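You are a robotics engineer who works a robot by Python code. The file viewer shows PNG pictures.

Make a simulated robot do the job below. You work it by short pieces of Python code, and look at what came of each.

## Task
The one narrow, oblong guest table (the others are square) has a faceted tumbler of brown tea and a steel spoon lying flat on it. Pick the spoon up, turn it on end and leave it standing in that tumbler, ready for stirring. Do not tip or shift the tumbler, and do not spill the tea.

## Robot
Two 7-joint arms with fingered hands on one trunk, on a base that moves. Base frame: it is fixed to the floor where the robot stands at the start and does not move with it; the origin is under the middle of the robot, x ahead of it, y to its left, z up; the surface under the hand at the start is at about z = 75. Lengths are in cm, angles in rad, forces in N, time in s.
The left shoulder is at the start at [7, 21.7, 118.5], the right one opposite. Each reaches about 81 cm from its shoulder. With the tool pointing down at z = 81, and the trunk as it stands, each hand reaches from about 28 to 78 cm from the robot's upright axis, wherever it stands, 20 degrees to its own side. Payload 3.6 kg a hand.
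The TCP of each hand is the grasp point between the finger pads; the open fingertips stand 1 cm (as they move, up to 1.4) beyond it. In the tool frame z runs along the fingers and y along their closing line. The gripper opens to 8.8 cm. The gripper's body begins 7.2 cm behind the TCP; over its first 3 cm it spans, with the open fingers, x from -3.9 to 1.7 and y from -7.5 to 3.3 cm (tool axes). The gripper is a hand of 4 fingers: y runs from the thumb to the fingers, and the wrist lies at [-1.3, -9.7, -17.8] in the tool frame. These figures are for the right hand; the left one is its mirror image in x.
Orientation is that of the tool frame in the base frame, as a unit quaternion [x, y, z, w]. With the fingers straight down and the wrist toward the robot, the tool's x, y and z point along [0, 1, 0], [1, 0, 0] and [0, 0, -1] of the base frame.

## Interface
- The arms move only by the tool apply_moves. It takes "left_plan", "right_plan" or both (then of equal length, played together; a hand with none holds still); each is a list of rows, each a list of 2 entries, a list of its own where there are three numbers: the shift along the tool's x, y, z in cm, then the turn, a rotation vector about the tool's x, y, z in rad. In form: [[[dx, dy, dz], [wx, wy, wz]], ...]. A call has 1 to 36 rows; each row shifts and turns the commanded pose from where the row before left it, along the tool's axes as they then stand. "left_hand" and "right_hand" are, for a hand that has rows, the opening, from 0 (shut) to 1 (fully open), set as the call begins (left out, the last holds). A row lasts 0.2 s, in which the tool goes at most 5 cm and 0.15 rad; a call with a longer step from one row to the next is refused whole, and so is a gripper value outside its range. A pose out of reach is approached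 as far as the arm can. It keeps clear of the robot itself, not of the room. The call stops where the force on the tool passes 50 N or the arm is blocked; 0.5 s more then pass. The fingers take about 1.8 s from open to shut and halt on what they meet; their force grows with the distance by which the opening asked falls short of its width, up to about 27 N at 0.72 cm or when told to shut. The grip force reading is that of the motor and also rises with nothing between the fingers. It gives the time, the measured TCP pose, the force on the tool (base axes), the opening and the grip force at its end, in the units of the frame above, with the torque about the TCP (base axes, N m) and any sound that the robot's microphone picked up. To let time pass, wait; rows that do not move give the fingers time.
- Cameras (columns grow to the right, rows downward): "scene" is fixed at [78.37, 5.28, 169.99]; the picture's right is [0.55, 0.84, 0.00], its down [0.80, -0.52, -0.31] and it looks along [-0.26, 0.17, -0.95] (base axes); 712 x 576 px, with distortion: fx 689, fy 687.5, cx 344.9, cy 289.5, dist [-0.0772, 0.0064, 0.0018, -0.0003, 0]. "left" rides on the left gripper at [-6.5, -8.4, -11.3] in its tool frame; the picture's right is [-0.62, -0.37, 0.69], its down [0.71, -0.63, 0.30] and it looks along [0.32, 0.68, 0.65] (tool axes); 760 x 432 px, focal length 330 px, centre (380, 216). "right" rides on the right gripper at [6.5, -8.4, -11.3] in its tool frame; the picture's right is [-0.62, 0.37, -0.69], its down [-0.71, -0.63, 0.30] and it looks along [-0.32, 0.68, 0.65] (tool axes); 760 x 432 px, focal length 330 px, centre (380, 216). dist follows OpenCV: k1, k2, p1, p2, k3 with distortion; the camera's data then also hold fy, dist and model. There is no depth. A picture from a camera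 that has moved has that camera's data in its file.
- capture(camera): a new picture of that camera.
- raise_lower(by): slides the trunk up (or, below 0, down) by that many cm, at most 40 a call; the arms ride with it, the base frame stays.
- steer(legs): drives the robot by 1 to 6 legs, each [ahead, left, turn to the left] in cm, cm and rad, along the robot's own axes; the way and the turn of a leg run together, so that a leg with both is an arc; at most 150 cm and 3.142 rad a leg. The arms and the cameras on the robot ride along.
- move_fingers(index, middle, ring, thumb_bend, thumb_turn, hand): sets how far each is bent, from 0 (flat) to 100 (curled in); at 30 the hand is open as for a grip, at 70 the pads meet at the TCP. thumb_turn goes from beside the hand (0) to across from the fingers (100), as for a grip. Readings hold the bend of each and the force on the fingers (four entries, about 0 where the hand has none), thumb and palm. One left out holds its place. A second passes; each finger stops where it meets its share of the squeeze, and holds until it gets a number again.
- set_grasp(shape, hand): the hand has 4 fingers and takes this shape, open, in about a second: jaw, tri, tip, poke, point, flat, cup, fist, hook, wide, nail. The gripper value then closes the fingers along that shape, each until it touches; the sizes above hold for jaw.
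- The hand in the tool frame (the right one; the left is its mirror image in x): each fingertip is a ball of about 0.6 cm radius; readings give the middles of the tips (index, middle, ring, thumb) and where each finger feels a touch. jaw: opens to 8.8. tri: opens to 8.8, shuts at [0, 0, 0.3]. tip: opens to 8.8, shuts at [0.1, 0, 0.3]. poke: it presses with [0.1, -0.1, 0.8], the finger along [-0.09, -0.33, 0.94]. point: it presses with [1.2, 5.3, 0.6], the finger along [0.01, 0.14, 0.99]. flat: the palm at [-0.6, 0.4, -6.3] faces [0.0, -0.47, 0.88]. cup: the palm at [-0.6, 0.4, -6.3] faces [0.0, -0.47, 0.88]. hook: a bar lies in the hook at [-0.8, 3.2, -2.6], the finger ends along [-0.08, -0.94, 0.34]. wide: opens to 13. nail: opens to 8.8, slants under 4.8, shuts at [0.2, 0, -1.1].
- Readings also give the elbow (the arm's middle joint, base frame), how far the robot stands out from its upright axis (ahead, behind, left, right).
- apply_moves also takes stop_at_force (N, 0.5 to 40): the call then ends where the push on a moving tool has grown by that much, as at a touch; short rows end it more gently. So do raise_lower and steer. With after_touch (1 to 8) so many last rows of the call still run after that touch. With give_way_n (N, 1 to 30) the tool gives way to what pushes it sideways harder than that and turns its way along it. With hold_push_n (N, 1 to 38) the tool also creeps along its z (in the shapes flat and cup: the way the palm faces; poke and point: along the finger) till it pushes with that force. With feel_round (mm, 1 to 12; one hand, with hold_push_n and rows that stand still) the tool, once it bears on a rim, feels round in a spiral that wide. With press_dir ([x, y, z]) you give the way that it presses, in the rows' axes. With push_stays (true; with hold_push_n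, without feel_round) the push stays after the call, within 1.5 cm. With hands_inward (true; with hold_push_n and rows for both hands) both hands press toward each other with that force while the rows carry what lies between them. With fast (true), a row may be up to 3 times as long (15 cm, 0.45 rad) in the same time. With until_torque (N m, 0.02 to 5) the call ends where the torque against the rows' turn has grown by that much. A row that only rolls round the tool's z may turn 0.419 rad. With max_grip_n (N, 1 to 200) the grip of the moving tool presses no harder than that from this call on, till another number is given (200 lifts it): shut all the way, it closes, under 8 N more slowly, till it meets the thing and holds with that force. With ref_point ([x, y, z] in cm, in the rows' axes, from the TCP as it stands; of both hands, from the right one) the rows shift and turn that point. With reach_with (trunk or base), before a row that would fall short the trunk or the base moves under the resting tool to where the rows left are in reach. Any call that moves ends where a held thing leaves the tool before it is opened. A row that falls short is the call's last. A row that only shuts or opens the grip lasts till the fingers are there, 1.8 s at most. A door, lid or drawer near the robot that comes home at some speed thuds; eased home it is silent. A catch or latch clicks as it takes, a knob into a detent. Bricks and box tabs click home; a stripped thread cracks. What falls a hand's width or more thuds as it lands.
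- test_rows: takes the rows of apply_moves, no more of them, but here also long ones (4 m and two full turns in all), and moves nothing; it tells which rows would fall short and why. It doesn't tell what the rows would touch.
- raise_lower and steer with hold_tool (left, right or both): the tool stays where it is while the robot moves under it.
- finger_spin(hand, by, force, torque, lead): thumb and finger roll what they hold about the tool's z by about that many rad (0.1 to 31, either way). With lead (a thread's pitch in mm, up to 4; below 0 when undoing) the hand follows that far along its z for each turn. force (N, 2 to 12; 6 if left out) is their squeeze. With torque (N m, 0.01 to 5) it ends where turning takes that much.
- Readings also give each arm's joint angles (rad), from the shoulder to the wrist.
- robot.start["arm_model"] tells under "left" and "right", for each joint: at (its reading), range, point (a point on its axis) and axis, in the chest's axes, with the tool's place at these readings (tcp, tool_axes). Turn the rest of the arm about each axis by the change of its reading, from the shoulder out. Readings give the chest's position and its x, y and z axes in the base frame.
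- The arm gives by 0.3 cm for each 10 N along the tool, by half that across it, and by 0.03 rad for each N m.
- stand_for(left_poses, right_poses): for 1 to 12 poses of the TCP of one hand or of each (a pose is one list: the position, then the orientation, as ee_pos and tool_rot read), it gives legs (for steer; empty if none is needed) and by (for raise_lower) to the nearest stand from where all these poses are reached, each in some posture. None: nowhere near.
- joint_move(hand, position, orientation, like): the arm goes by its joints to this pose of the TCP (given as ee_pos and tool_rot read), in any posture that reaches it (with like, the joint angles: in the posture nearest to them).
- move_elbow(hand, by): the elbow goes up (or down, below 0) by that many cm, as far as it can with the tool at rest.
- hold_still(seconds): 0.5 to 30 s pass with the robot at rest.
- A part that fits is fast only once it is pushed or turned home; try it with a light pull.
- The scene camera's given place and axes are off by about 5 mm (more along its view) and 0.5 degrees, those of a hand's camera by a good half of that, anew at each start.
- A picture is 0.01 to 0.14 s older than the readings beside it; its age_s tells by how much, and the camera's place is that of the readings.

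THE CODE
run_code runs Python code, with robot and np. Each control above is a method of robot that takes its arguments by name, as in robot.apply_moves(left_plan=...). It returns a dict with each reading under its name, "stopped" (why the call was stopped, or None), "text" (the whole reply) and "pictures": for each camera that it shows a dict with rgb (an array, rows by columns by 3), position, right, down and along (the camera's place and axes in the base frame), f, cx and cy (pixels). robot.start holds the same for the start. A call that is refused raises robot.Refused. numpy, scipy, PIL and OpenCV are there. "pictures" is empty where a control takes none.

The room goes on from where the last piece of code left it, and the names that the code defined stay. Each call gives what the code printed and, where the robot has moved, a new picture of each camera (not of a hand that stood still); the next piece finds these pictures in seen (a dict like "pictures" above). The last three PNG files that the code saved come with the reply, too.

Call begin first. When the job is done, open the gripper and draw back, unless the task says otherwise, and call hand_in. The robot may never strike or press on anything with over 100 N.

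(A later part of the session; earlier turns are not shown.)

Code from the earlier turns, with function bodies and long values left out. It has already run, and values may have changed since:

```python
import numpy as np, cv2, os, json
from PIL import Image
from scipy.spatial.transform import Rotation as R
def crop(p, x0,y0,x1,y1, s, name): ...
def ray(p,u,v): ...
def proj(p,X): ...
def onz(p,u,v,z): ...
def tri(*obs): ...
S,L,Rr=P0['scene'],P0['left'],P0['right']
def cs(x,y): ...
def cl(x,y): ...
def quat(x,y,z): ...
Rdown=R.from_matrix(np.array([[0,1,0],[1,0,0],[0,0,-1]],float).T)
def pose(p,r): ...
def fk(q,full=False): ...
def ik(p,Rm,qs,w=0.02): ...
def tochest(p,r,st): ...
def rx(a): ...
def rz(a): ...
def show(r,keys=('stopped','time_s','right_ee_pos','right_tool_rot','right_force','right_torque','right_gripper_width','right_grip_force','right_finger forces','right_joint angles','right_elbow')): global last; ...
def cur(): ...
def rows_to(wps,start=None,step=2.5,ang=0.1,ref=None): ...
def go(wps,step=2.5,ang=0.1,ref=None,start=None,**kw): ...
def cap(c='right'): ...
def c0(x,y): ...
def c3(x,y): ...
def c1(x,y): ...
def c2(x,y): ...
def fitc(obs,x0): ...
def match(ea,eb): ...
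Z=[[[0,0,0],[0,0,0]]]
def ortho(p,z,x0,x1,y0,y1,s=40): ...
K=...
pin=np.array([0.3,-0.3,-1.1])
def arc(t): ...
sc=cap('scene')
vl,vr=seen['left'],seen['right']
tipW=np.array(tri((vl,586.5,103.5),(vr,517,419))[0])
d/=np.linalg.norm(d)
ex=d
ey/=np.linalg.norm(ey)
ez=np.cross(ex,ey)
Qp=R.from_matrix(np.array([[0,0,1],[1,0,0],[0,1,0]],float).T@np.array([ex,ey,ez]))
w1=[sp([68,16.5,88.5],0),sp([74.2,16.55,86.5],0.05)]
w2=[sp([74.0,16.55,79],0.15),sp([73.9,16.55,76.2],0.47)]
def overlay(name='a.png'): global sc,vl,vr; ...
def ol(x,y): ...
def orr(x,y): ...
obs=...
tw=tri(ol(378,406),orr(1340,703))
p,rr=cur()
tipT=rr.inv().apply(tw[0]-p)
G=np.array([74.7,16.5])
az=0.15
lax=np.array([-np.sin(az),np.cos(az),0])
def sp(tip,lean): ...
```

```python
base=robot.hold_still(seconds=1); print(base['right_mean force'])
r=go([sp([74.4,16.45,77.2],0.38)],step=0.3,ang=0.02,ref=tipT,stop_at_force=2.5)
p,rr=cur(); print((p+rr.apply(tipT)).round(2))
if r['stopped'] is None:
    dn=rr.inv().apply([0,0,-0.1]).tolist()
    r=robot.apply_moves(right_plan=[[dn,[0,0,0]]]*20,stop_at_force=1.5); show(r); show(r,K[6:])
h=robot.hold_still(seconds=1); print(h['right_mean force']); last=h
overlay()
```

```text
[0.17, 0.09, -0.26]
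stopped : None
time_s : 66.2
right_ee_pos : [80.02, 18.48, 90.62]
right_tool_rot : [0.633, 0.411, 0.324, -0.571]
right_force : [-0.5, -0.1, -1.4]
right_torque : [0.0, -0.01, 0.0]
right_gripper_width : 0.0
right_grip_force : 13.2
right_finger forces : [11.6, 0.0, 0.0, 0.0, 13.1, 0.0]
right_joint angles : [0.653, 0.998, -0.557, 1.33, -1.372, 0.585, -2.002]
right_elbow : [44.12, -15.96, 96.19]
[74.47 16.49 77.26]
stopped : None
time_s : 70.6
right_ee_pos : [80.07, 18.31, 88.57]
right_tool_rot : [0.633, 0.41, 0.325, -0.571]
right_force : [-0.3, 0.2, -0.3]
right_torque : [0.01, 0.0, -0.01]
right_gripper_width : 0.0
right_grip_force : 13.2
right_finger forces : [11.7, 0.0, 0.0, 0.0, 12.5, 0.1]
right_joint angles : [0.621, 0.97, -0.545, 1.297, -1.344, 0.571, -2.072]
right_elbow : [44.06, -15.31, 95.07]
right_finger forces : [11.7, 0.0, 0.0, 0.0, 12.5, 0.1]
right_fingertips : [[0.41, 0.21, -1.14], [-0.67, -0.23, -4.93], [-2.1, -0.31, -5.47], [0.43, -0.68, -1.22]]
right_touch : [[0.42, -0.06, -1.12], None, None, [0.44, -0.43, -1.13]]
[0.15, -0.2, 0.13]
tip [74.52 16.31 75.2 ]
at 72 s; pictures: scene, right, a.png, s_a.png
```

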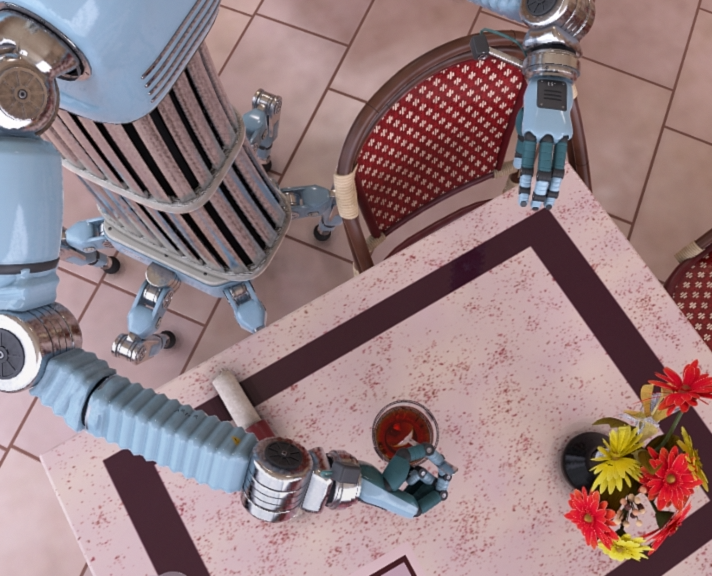

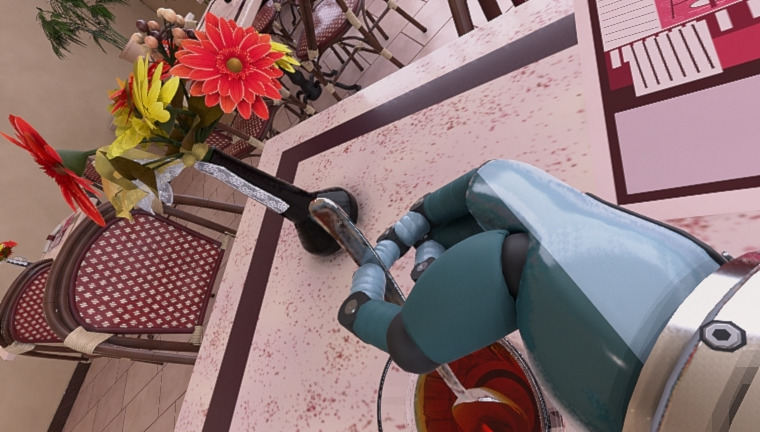

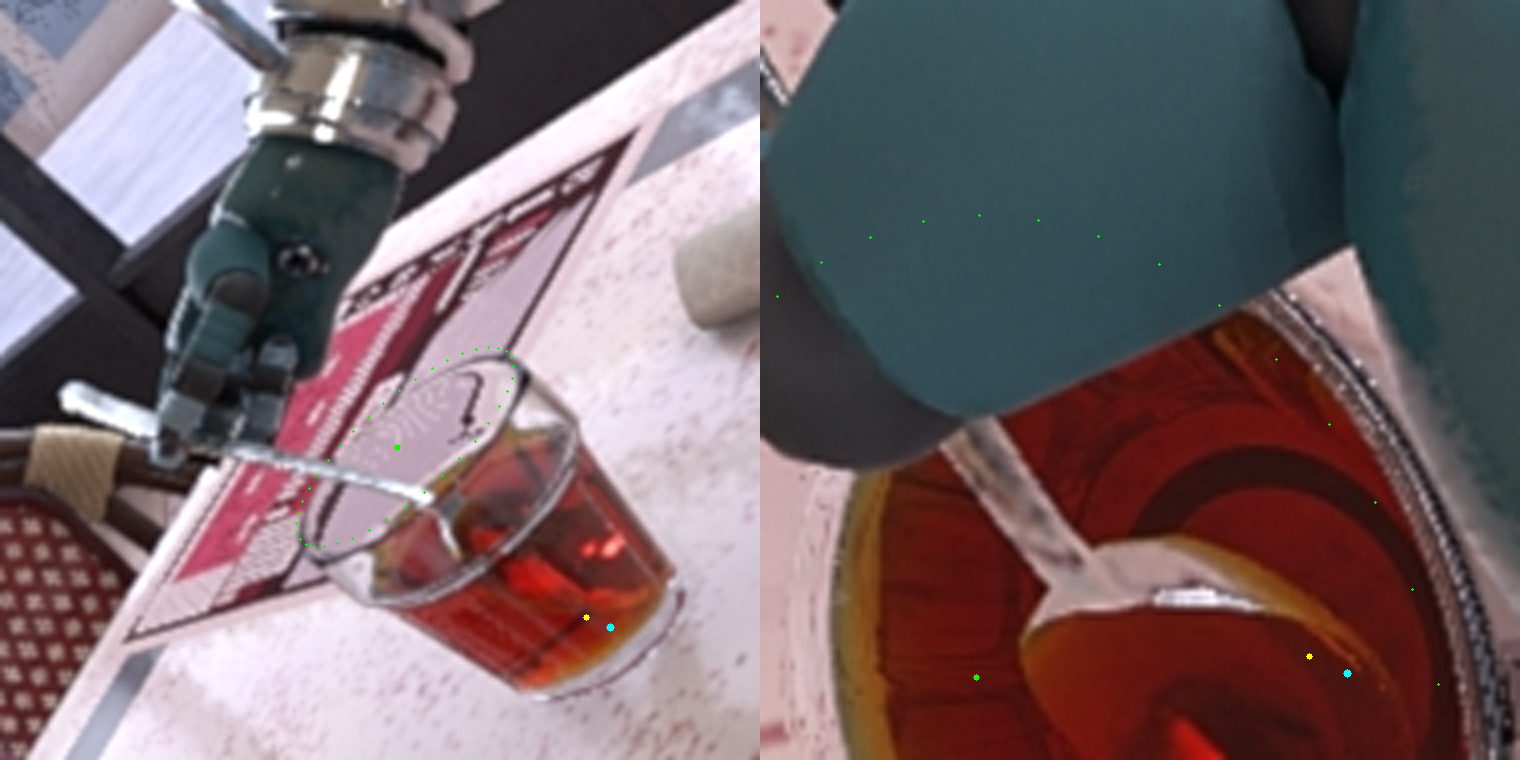

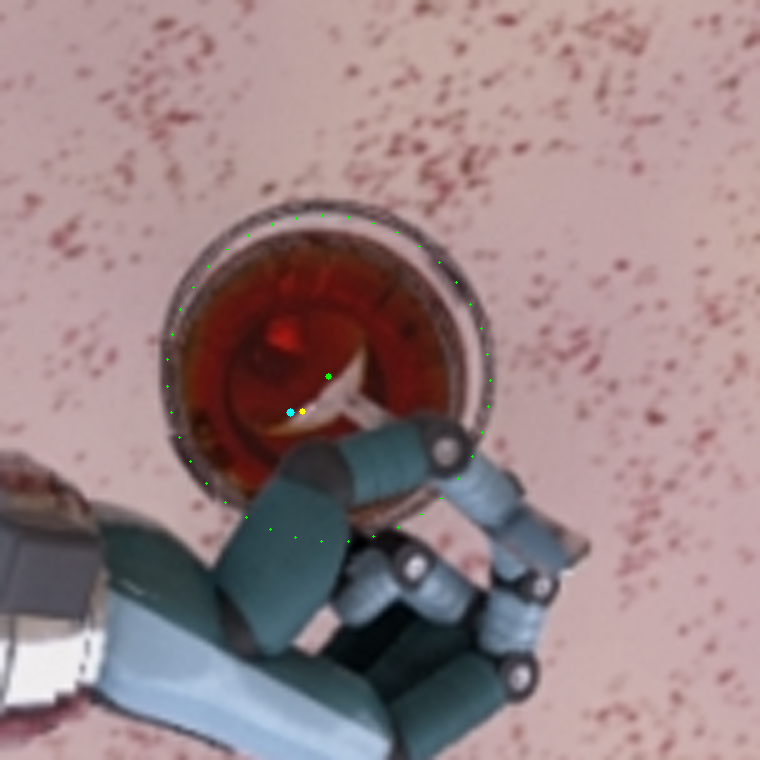

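```python
def osn(x,y): return (sc,340+x/5-.5,360+y/5-.5)
neck=tri(ol(432,498),osn(350,400),orr(1075,580)); end=tri(ol(65,395),osn(582,558),(vr,315,202))
print(neck,end)
p,rr=cur(); pinW=p+rr.apply([0.42,-0.25,-1.12]); print('pinch',pinW.round(2))
print('rim scene',fitc([osn(*q) for q in [(320,204),(430,243),(490,370),(470,455),(166,365),(200,262),(195,470)]]+[ol(*q) for q in [(500,355),(525,385),(500,430),(450,478),(400,520),(340,555),(310,556),(302,535)]],[74.5,16.5,84.5,4]))
n=neck[0]; t=(84.3-n[2])/(pinW[2]-n[2]); X=n+t*(pinW-n); print('handle at rim level',X.round(2),np.linalg.norm(X[:2]-G).round(2))
```

```text
(array([75.36, 16.68, 82.39]), [0.18, 0.22, 0.15]) (array([81.63, 17.76, 92.77]), [0.09, 0.31, 0.28])
pinch [80.09 17.28 89.2 ]
rim scene (array([74.53, 16.64, 84.37,  4.03]), np.float64(0.25))
handle at rim level [76.69 16.85 84.3 ] 2.02
at 72 s; pictures: none, as the robot has not moved
```

```python
tipW=np.array([72.6,16.35,76.2])
def lean_about(a,n):
    p,rr=cur(); ref=rr.inv().apply(tipW-p); Q=R.from_rotvec(lax*a)*rr
    r=go([(tipW-Q.apply(ref),Q)],step=0.25,ang=abs(a)/n+1e-6,ref=ref,stop_at_force=2); show(r,K[7:])
    h=robot.hold_still(seconds=1); print(h['right_mean force'])
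lean_about(0.1,8)
overlay()
```

```text
stopped : None
time_s : 73.7
right_ee_pos : [81.11, 18.53, 87.8]
right_tool_rot : [0.652, 0.385, 0.29, -0.586]
right_force : [0.2, -0.5, 0.2]
right_torque : [0.0, 0.03, -0.01]
right_gripper_width : 0.0
right_grip_force : 13.2
right_finger forces : [11.6, 0.0, 0.1, 0.0, 12.6, 0.0]
right_joint angles : [0.709, 0.922, -0.583, 1.183, -1.356, 0.672, -2.032]
right_elbow : [44.65, -14.03, 95.21]
right_fingertips : [[0.41, 0.21, -1.14], [-0.67, -0.23, -4.93], [-2.1, -0.31, -5.47], [0.24, -0.87, -1.2]]
right_touch : [[0.41, -0.07, -1.11], None, None, [0.31, -0.42, -1.11]]
[0.09, -0.08, 0.1]
tip [74.29 16.36 75.07]
at 75 s; pictures: scene, right, a.png, s_a.png
```

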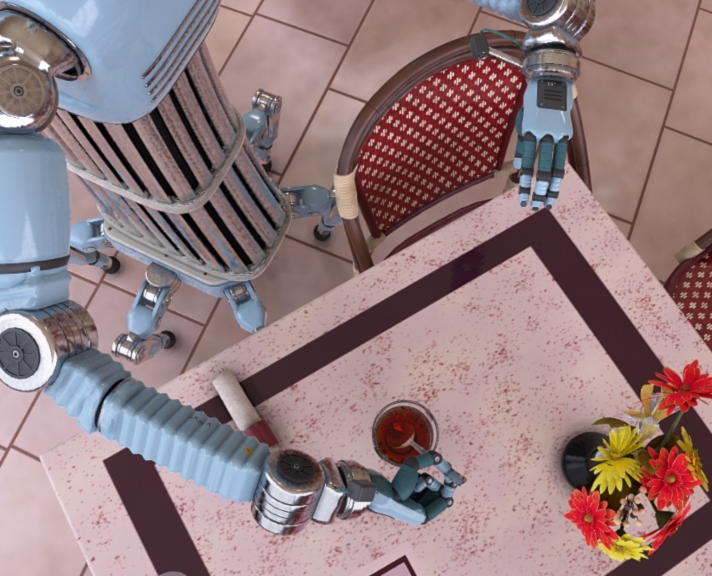

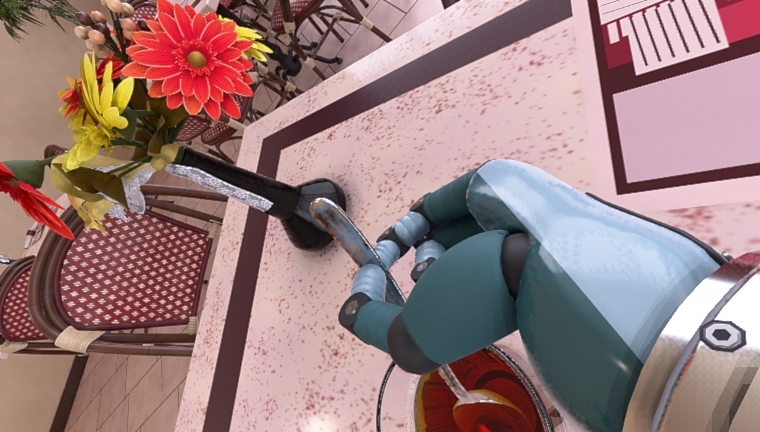

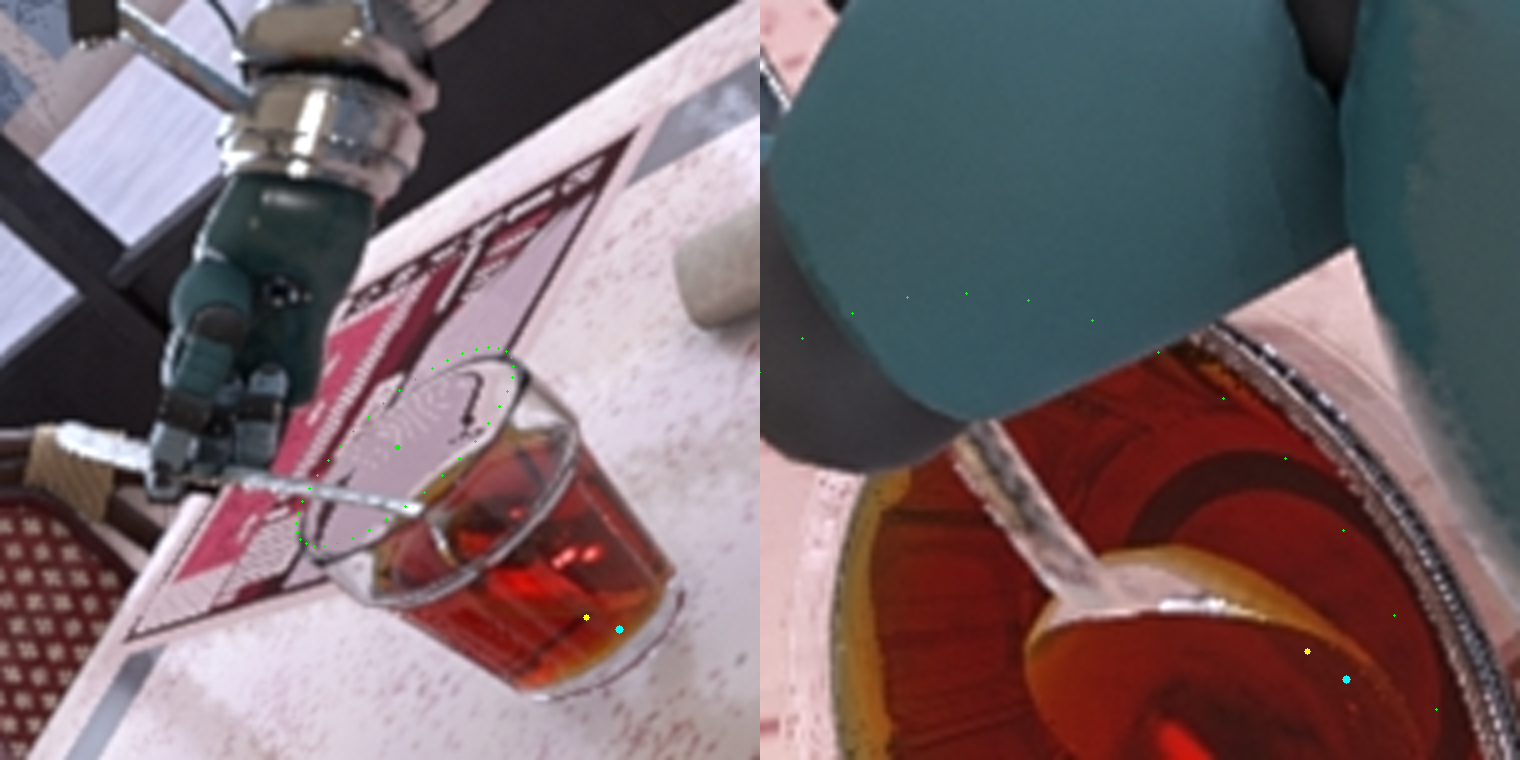

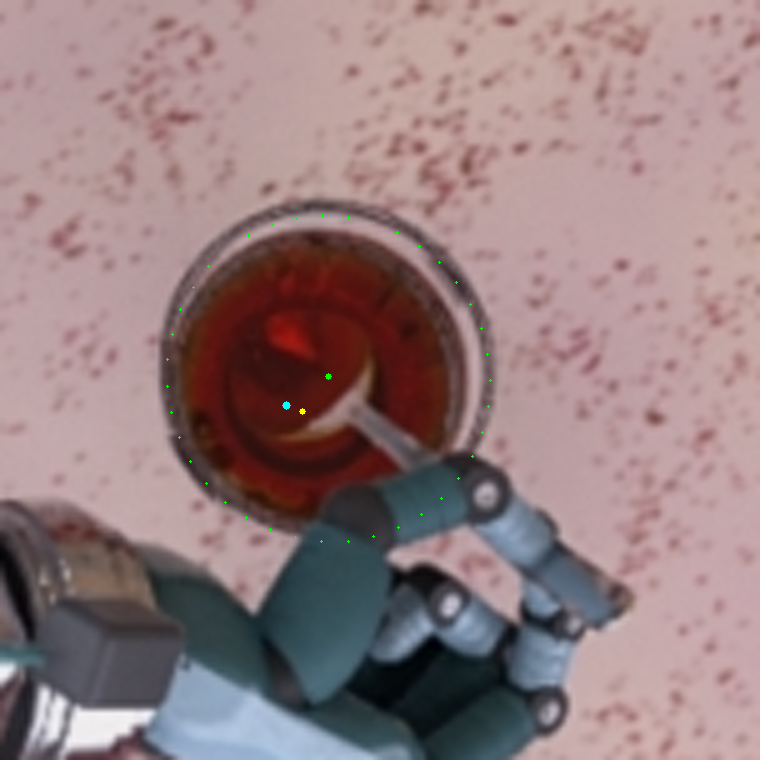

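```python
lean_about(0.03,3)
r=robot.apply_moves(right_plan=Z*3,right_hand=0,max_grip_n=4); show(r,K)
r=robot.apply_moves(right_plan=Z*4,right_hand=0.1); show(r,K)
r=robot.apply_moves(right_plan=Z*4,right_hand=0.22); show(r,K)
r=robot.apply_moves(right_plan=Z*5,right_hand=0.38); show(r,K); print([l for l in r['text'].split('\n') if 'sound' in l or 'heard' in l])
overlay()
```

```text
stopped : None
time_s : 75.6
right_ee_pos : [81.34, 18.67, 87.6]
right_tool_rot : [0.657, 0.377, 0.281, -0.589]
right_force : [1.3, -0.8, 0.2]
right_torque : [-0.01, 0.03, -0.01]
right_gripper_width : 0.0
right_grip_force : 12.3
right_finger forces : [11.8, 0.1, 0.0, 0.0, 12.6, 0.0]
right_joint angles : [0.737, 0.906, -0.595, 1.148, -1.361, 0.702, -2.019]
right_elbow : [45.13, -13.48, 95.27]
right_fingertips : [[0.41, 0.21, -1.14], [-0.67, -0.23, -4.93], [-2.1, -0.31, -5.47], [0.24, -0.87, -1.2]]
right_touch : [[0.42, -0.07, -1.08], None, None, [0.3, -0.41, -1.01]]
[-0.05, -0.3, 0.32]
stopped : None
right_ee_pos : [81.35, 18.67, 87.61]
right_force : [0.3, 1.0, 0.6]
right_torque : [0.0, 0.05, 0.0]
right_gripper_width : 0.0
right_grip_force : 4.2
right_finger forces : [4.1, 0.0, 0.1, 0.0, 4.4, 0.1]
right_fingertips : [[0.35, 0.28, -1.1], [-0.67, -0.23, -4.93], [-2.06, -0.26, -5.41], [0.18, -0.85, -1.1]]
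right_touch : [[0.41, -0.07, -1.09], None, None, [0.06, -0.36, -1.09]]
stopped : None
right_ee_pos : [81.34, 18.67, 87.6]
right_force : [-0.7, -0.3, 0.3]
right_torque : [0.01, -0.03, 0.02]
right_gripper_width : 0.63
right_grip_force : 0.0
right_finger forces : [0.2, 0.0, 0.1, 0.0, 0.0, 0.0]
right_fingertips : [[0.38, 0.8, -1.01], [-0.69, -0.2, -4.75], [-2.15, -0.25, -5.48], [0.25, -1.14, -1.08]]
stopped : None
right_ee_pos : [81.34, 18.67, 87.6]
right_force : [-0.2, 0.7, 0.5]
right_torque : [-0.02, 0.01, -0.04]
right_gripper_width : 1.91
right_grip_force : 0.0
right_finger forces : [0.1, 0.0, 0.0, 0.0, 0.1, 0.0]
right_fingertips : [[0.22, 1.54, -0.97], [-0.71, -0.28, -4.03], [-2.19, -0.61, -4.7], [0.22, -1.63, -1.06]]
stopped : None
right_ee_pos : [81.34, 18.67, 87.6]
right_force : [0.1, 0.3, 0.4]
right_torque : [-0.01, 0.0, 0.07]
right_gripper_width : 3.31
right_grip_force : 0.0
right_finger forces : [0.0, 0.1, 0.1, 0.1, 0.0, 0.1]
right_fingertips : [[0.06, 2.26, -1.03], [-0.71, -0.28, -4.03], [-2.19, -0.61, -4.7], [0.08, -2.3, -1.08]]
[]
tip [74.17 16.48 75.07]
at 82 s; pictures: scene, right, a.png, s_a.png
```

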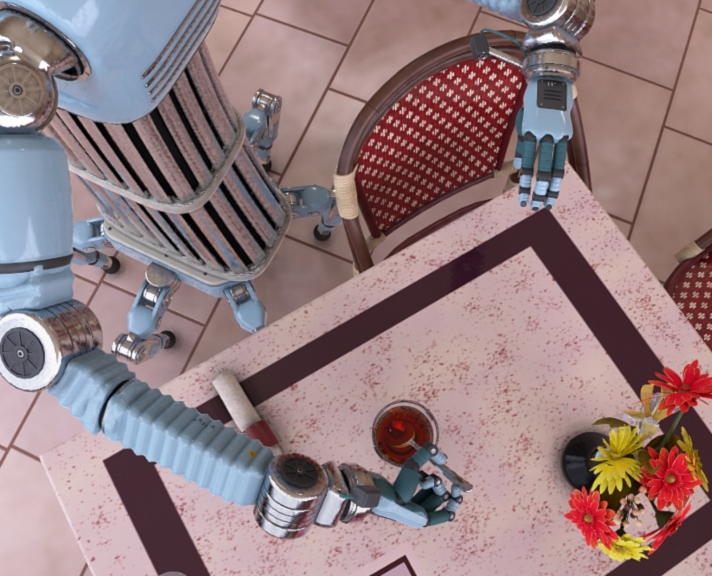

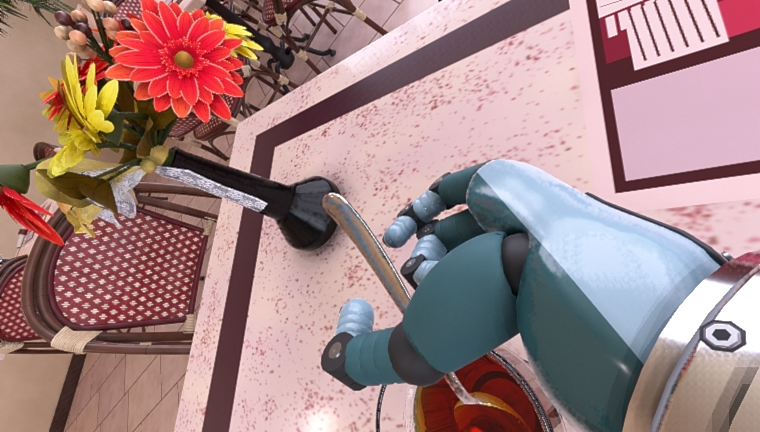

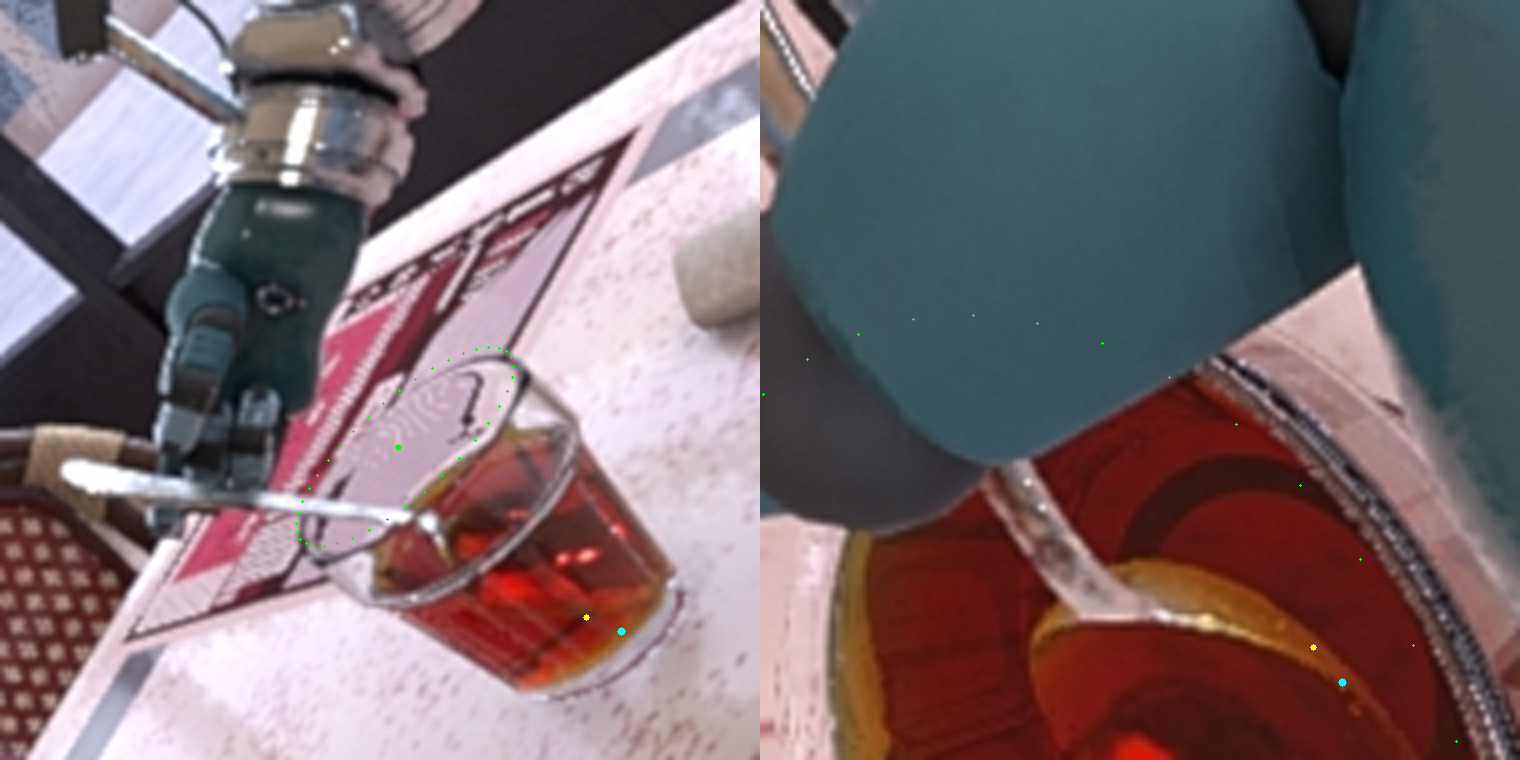

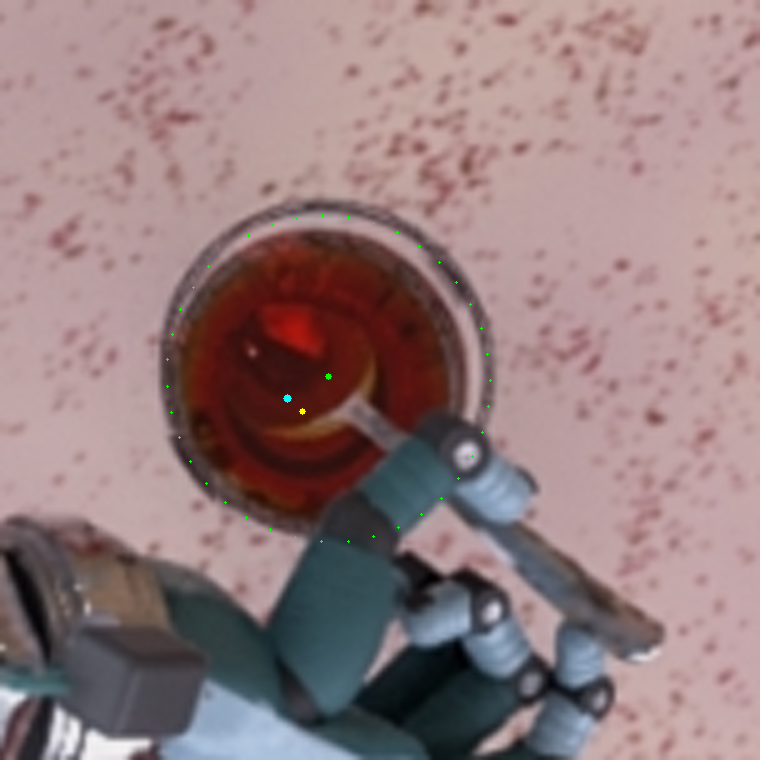

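```python
r=robot.apply_moves(right_plan=Z*3,right_hand=0.5); show(r,K)
r=robot.apply_moves(right_plan=[[[0.15,0,-0.5],[0,0,0]]]*8,stop_at_force=3); show(r,K)
p,rr=cur()
r=go([(p+[0,-0.5,10],rr)],step=1.2)
```

```text
stopped : None
right_ee_pos : [81.34, 18.67, 87.6]
right_force : [-0.3, 0.1, 0.9]
right_torque : [0.01, -0.01, 0.04]
right_gripper_width : 4.28
right_grip_force : 0.1
right_finger forces : [0.0, 0.1, 0.0, 0.0, 0.0, 0.0]
right_fingertips : [[0.05, 2.64, -1.05], [-0.71, -0.28, -4.03], [-2.19, -0.61, -4.7], [-0.03, -2.91, -1.06]]
stopped : None
right_ee_pos : [82.54, 14.91, 88.95]
right_force : [0.5, 0.2, 0.7]
right_torque : [-0.03, -0.01, -0.01]
right_gripper_width : 4.28
right_grip_force : 0.0
right_finger forces : [0.0, 0.1, 0.0, 0.0, 0.0, 0.0]
right_fingertips : [[0.05, 2.64, -1.05], [-0.71, -0.28, -4.03], [-2.19, -0.61, -4.7], [-0.03, -2.91, -1.06]]
stopped : None
time_s : 87.8
right_ee_pos : [82.5, 14.3, 99.03]
right_tool_rot : [0.657, 0.378, 0.28, -0.59]
right_force : [0.3, -0.7, -1.3]
right_torque : [0.0, 0.0, 0.04]
right_gripper_width : 4.28
right_grip_force : 0.1
right_finger forces : [0.0, 0.0, 0.1, 0.0, 0.0, 0.0]
right_joint angles : [0.902, 1.038, -0.565, 1.196, -1.37, 0.902, -1.887]
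right_elbow : [45.89, -15.23, 99.59]
at 88 s; pictures: scene, right
```

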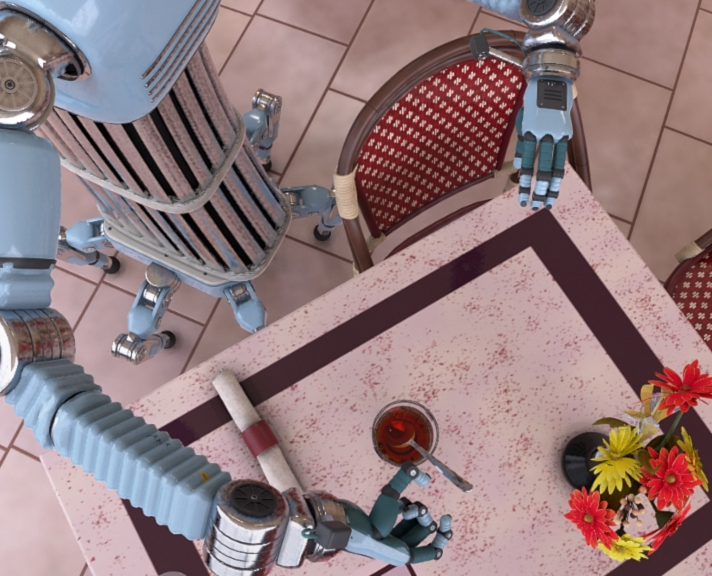

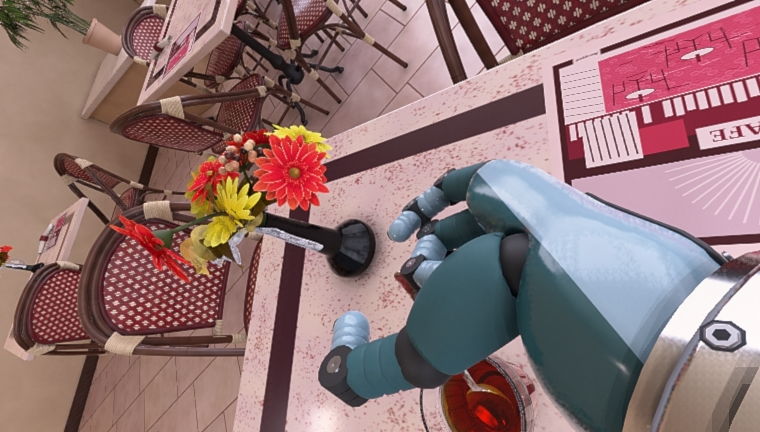

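```python
p,rr=cur()
Qe=rz(0.3)*rx(0.5)*Rdown
wps=[(np.array([76,10,106.]),rr),(np.array([60,2,108.]),Qe)]
t=robot.test_rows(right_plan=rows_to(wps))['text']; print(t)
if 'every row' in t:
    r=go(wps,step=2,ang=0.08,right_hand=1.0)
sA=cap('scene'); h=robot.hold_still(seconds=8); last=h
sB=cap('scene'); vl=cap('left')
Image.fromarray(np.hstack([cv2.resize(s['rgb'][380:510,355:490],None,fx=4,fy=4,interpolation=cv2.INTER_CUBIC) for s in (S,sA,sB)])).save('a.png')
crop(vl,440,110,630,240,6,'b.png')
Image.fromarray(np.abs(S['rgb'].astype(int)-sB['rgb']).clip(0,85).astype('u1')*3).save('c.png')
```

```text
every row is in reach
right fingertips at the last pose, as now bent (base frame): [[62.8, 2.5, 109.0], [60.5, -0.3, 111.3], [60.7, -1.9, 111.2], [57.4, 0.9, 109.1]]
stopped : None
time_s : 92.5
right_ee_pos : [59.82, 2.25, 108.15]
right_tool_rot : [0.579, 0.776, 0.145, -0.202]
right_force : [0.8, 0.4, -0.5]
right_torque : [-0.03, 0.01, 0.01]
right_gripper_width : 8.0
right_grip_force : 0.0
right_finger forces : [0.0, 0.1, 0.0, 0.1, 0.0, 0.1]
right_joint angles : [0.927, 2.096, -0.62, 2.079, -0.991, 0.951, -2.573]
right_elbow : [27.88, -28.56, 116.74]
at 101 s; pictures: scene, right, a.png, b.png, c.png
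```

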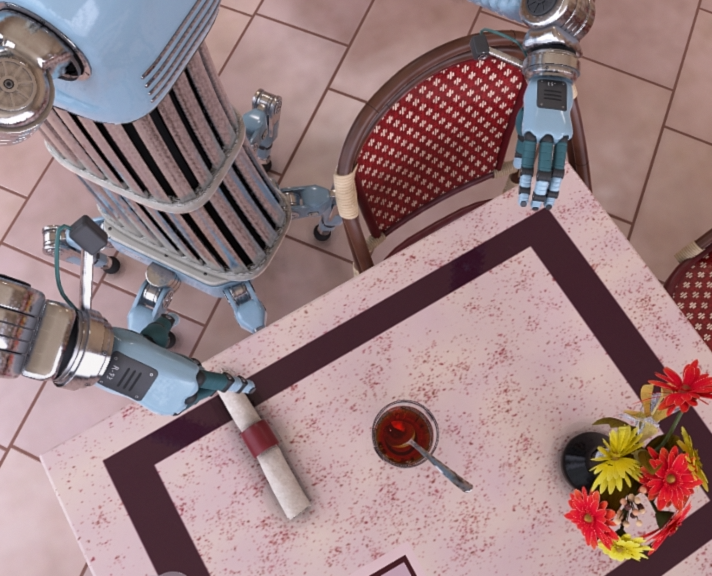

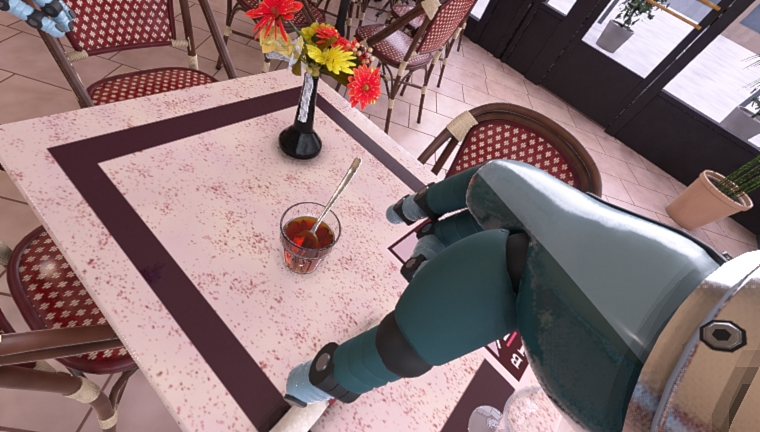

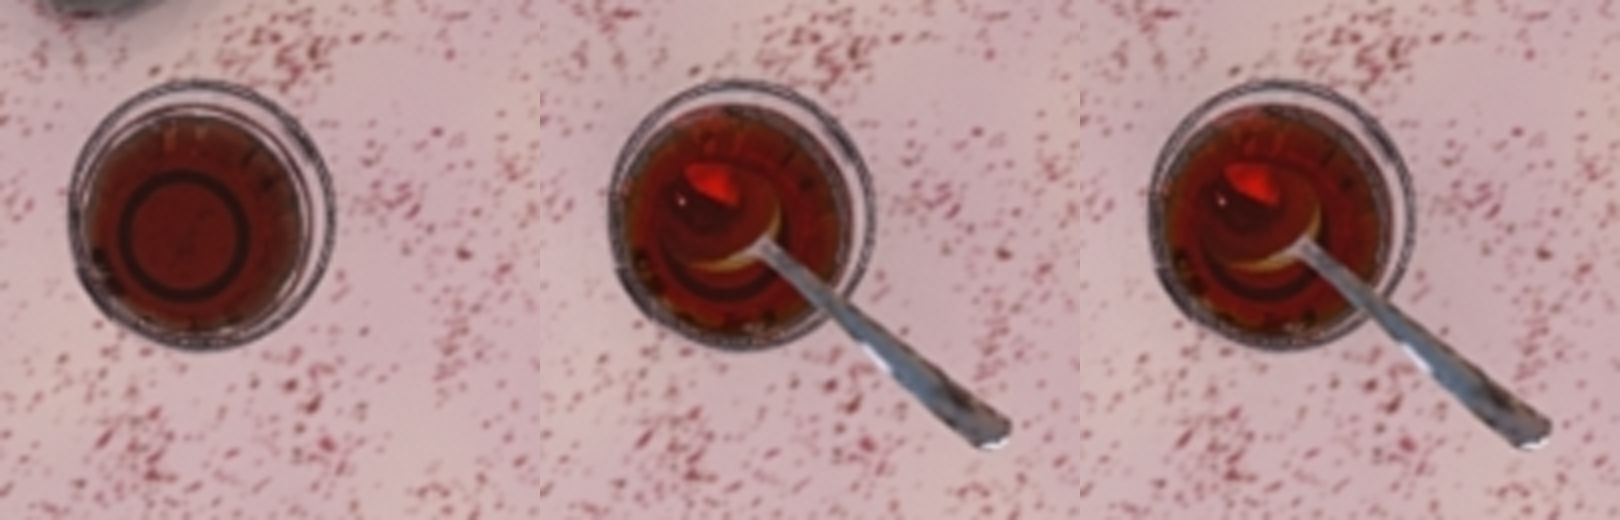

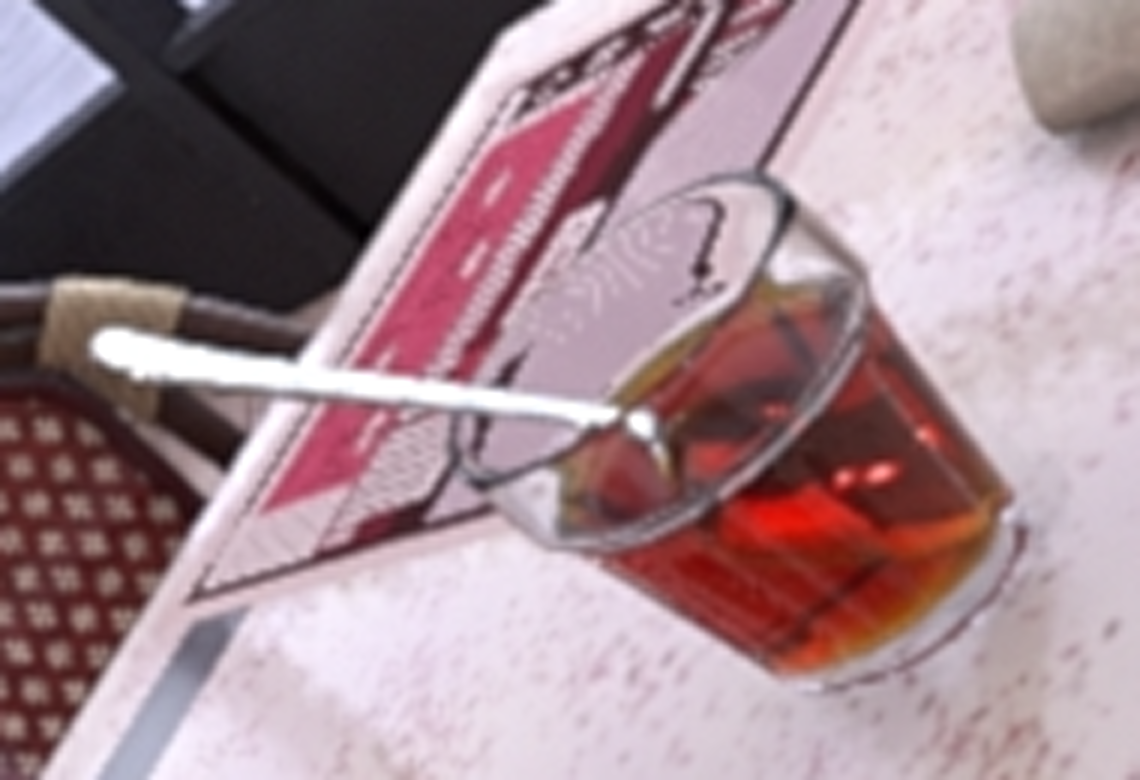

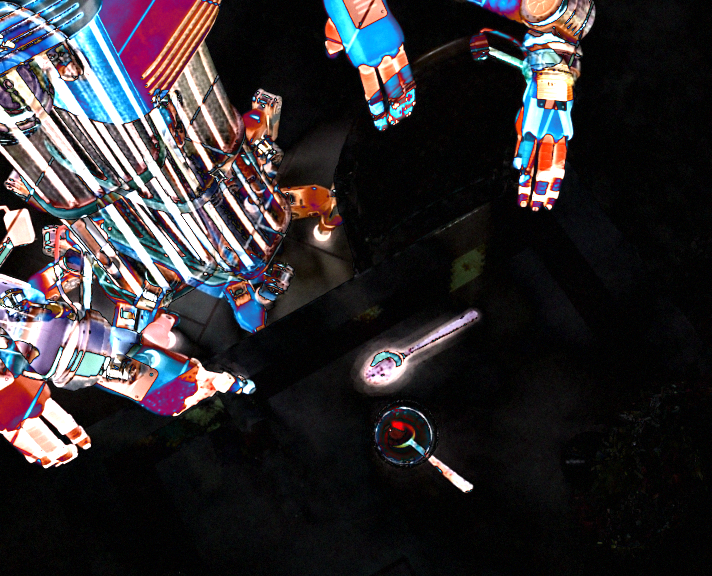

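```python
e=tri((sB,471,489.5),(vl,455,167.5),(seen['right'],358,159)); n=tri((sB,411,442),(vl,545,180),(seen['right'],312,233))
print(e,n); d=e[0]-n[0]; print('handle lean',np.degrees(np.arctan2(np.hypot(d[0],d[1]),d[2])))
print('overall lean',np.degrees(np.arccos((e[0][2]-76.2)/19.1)))
```

```text
(array([84.08, 18.31, 90.71]), [0.13, 0.23, 0.26]) (array([75.69, 16.7 , 81.84]), [0.26, 0.36, 0.52])
handle lean 43.92442978569308
overall lean 40.5634878360456
at 101 s; pictures: none, as the robot has not moved
```

Request:
hand_in()

```text
Handed in.
```

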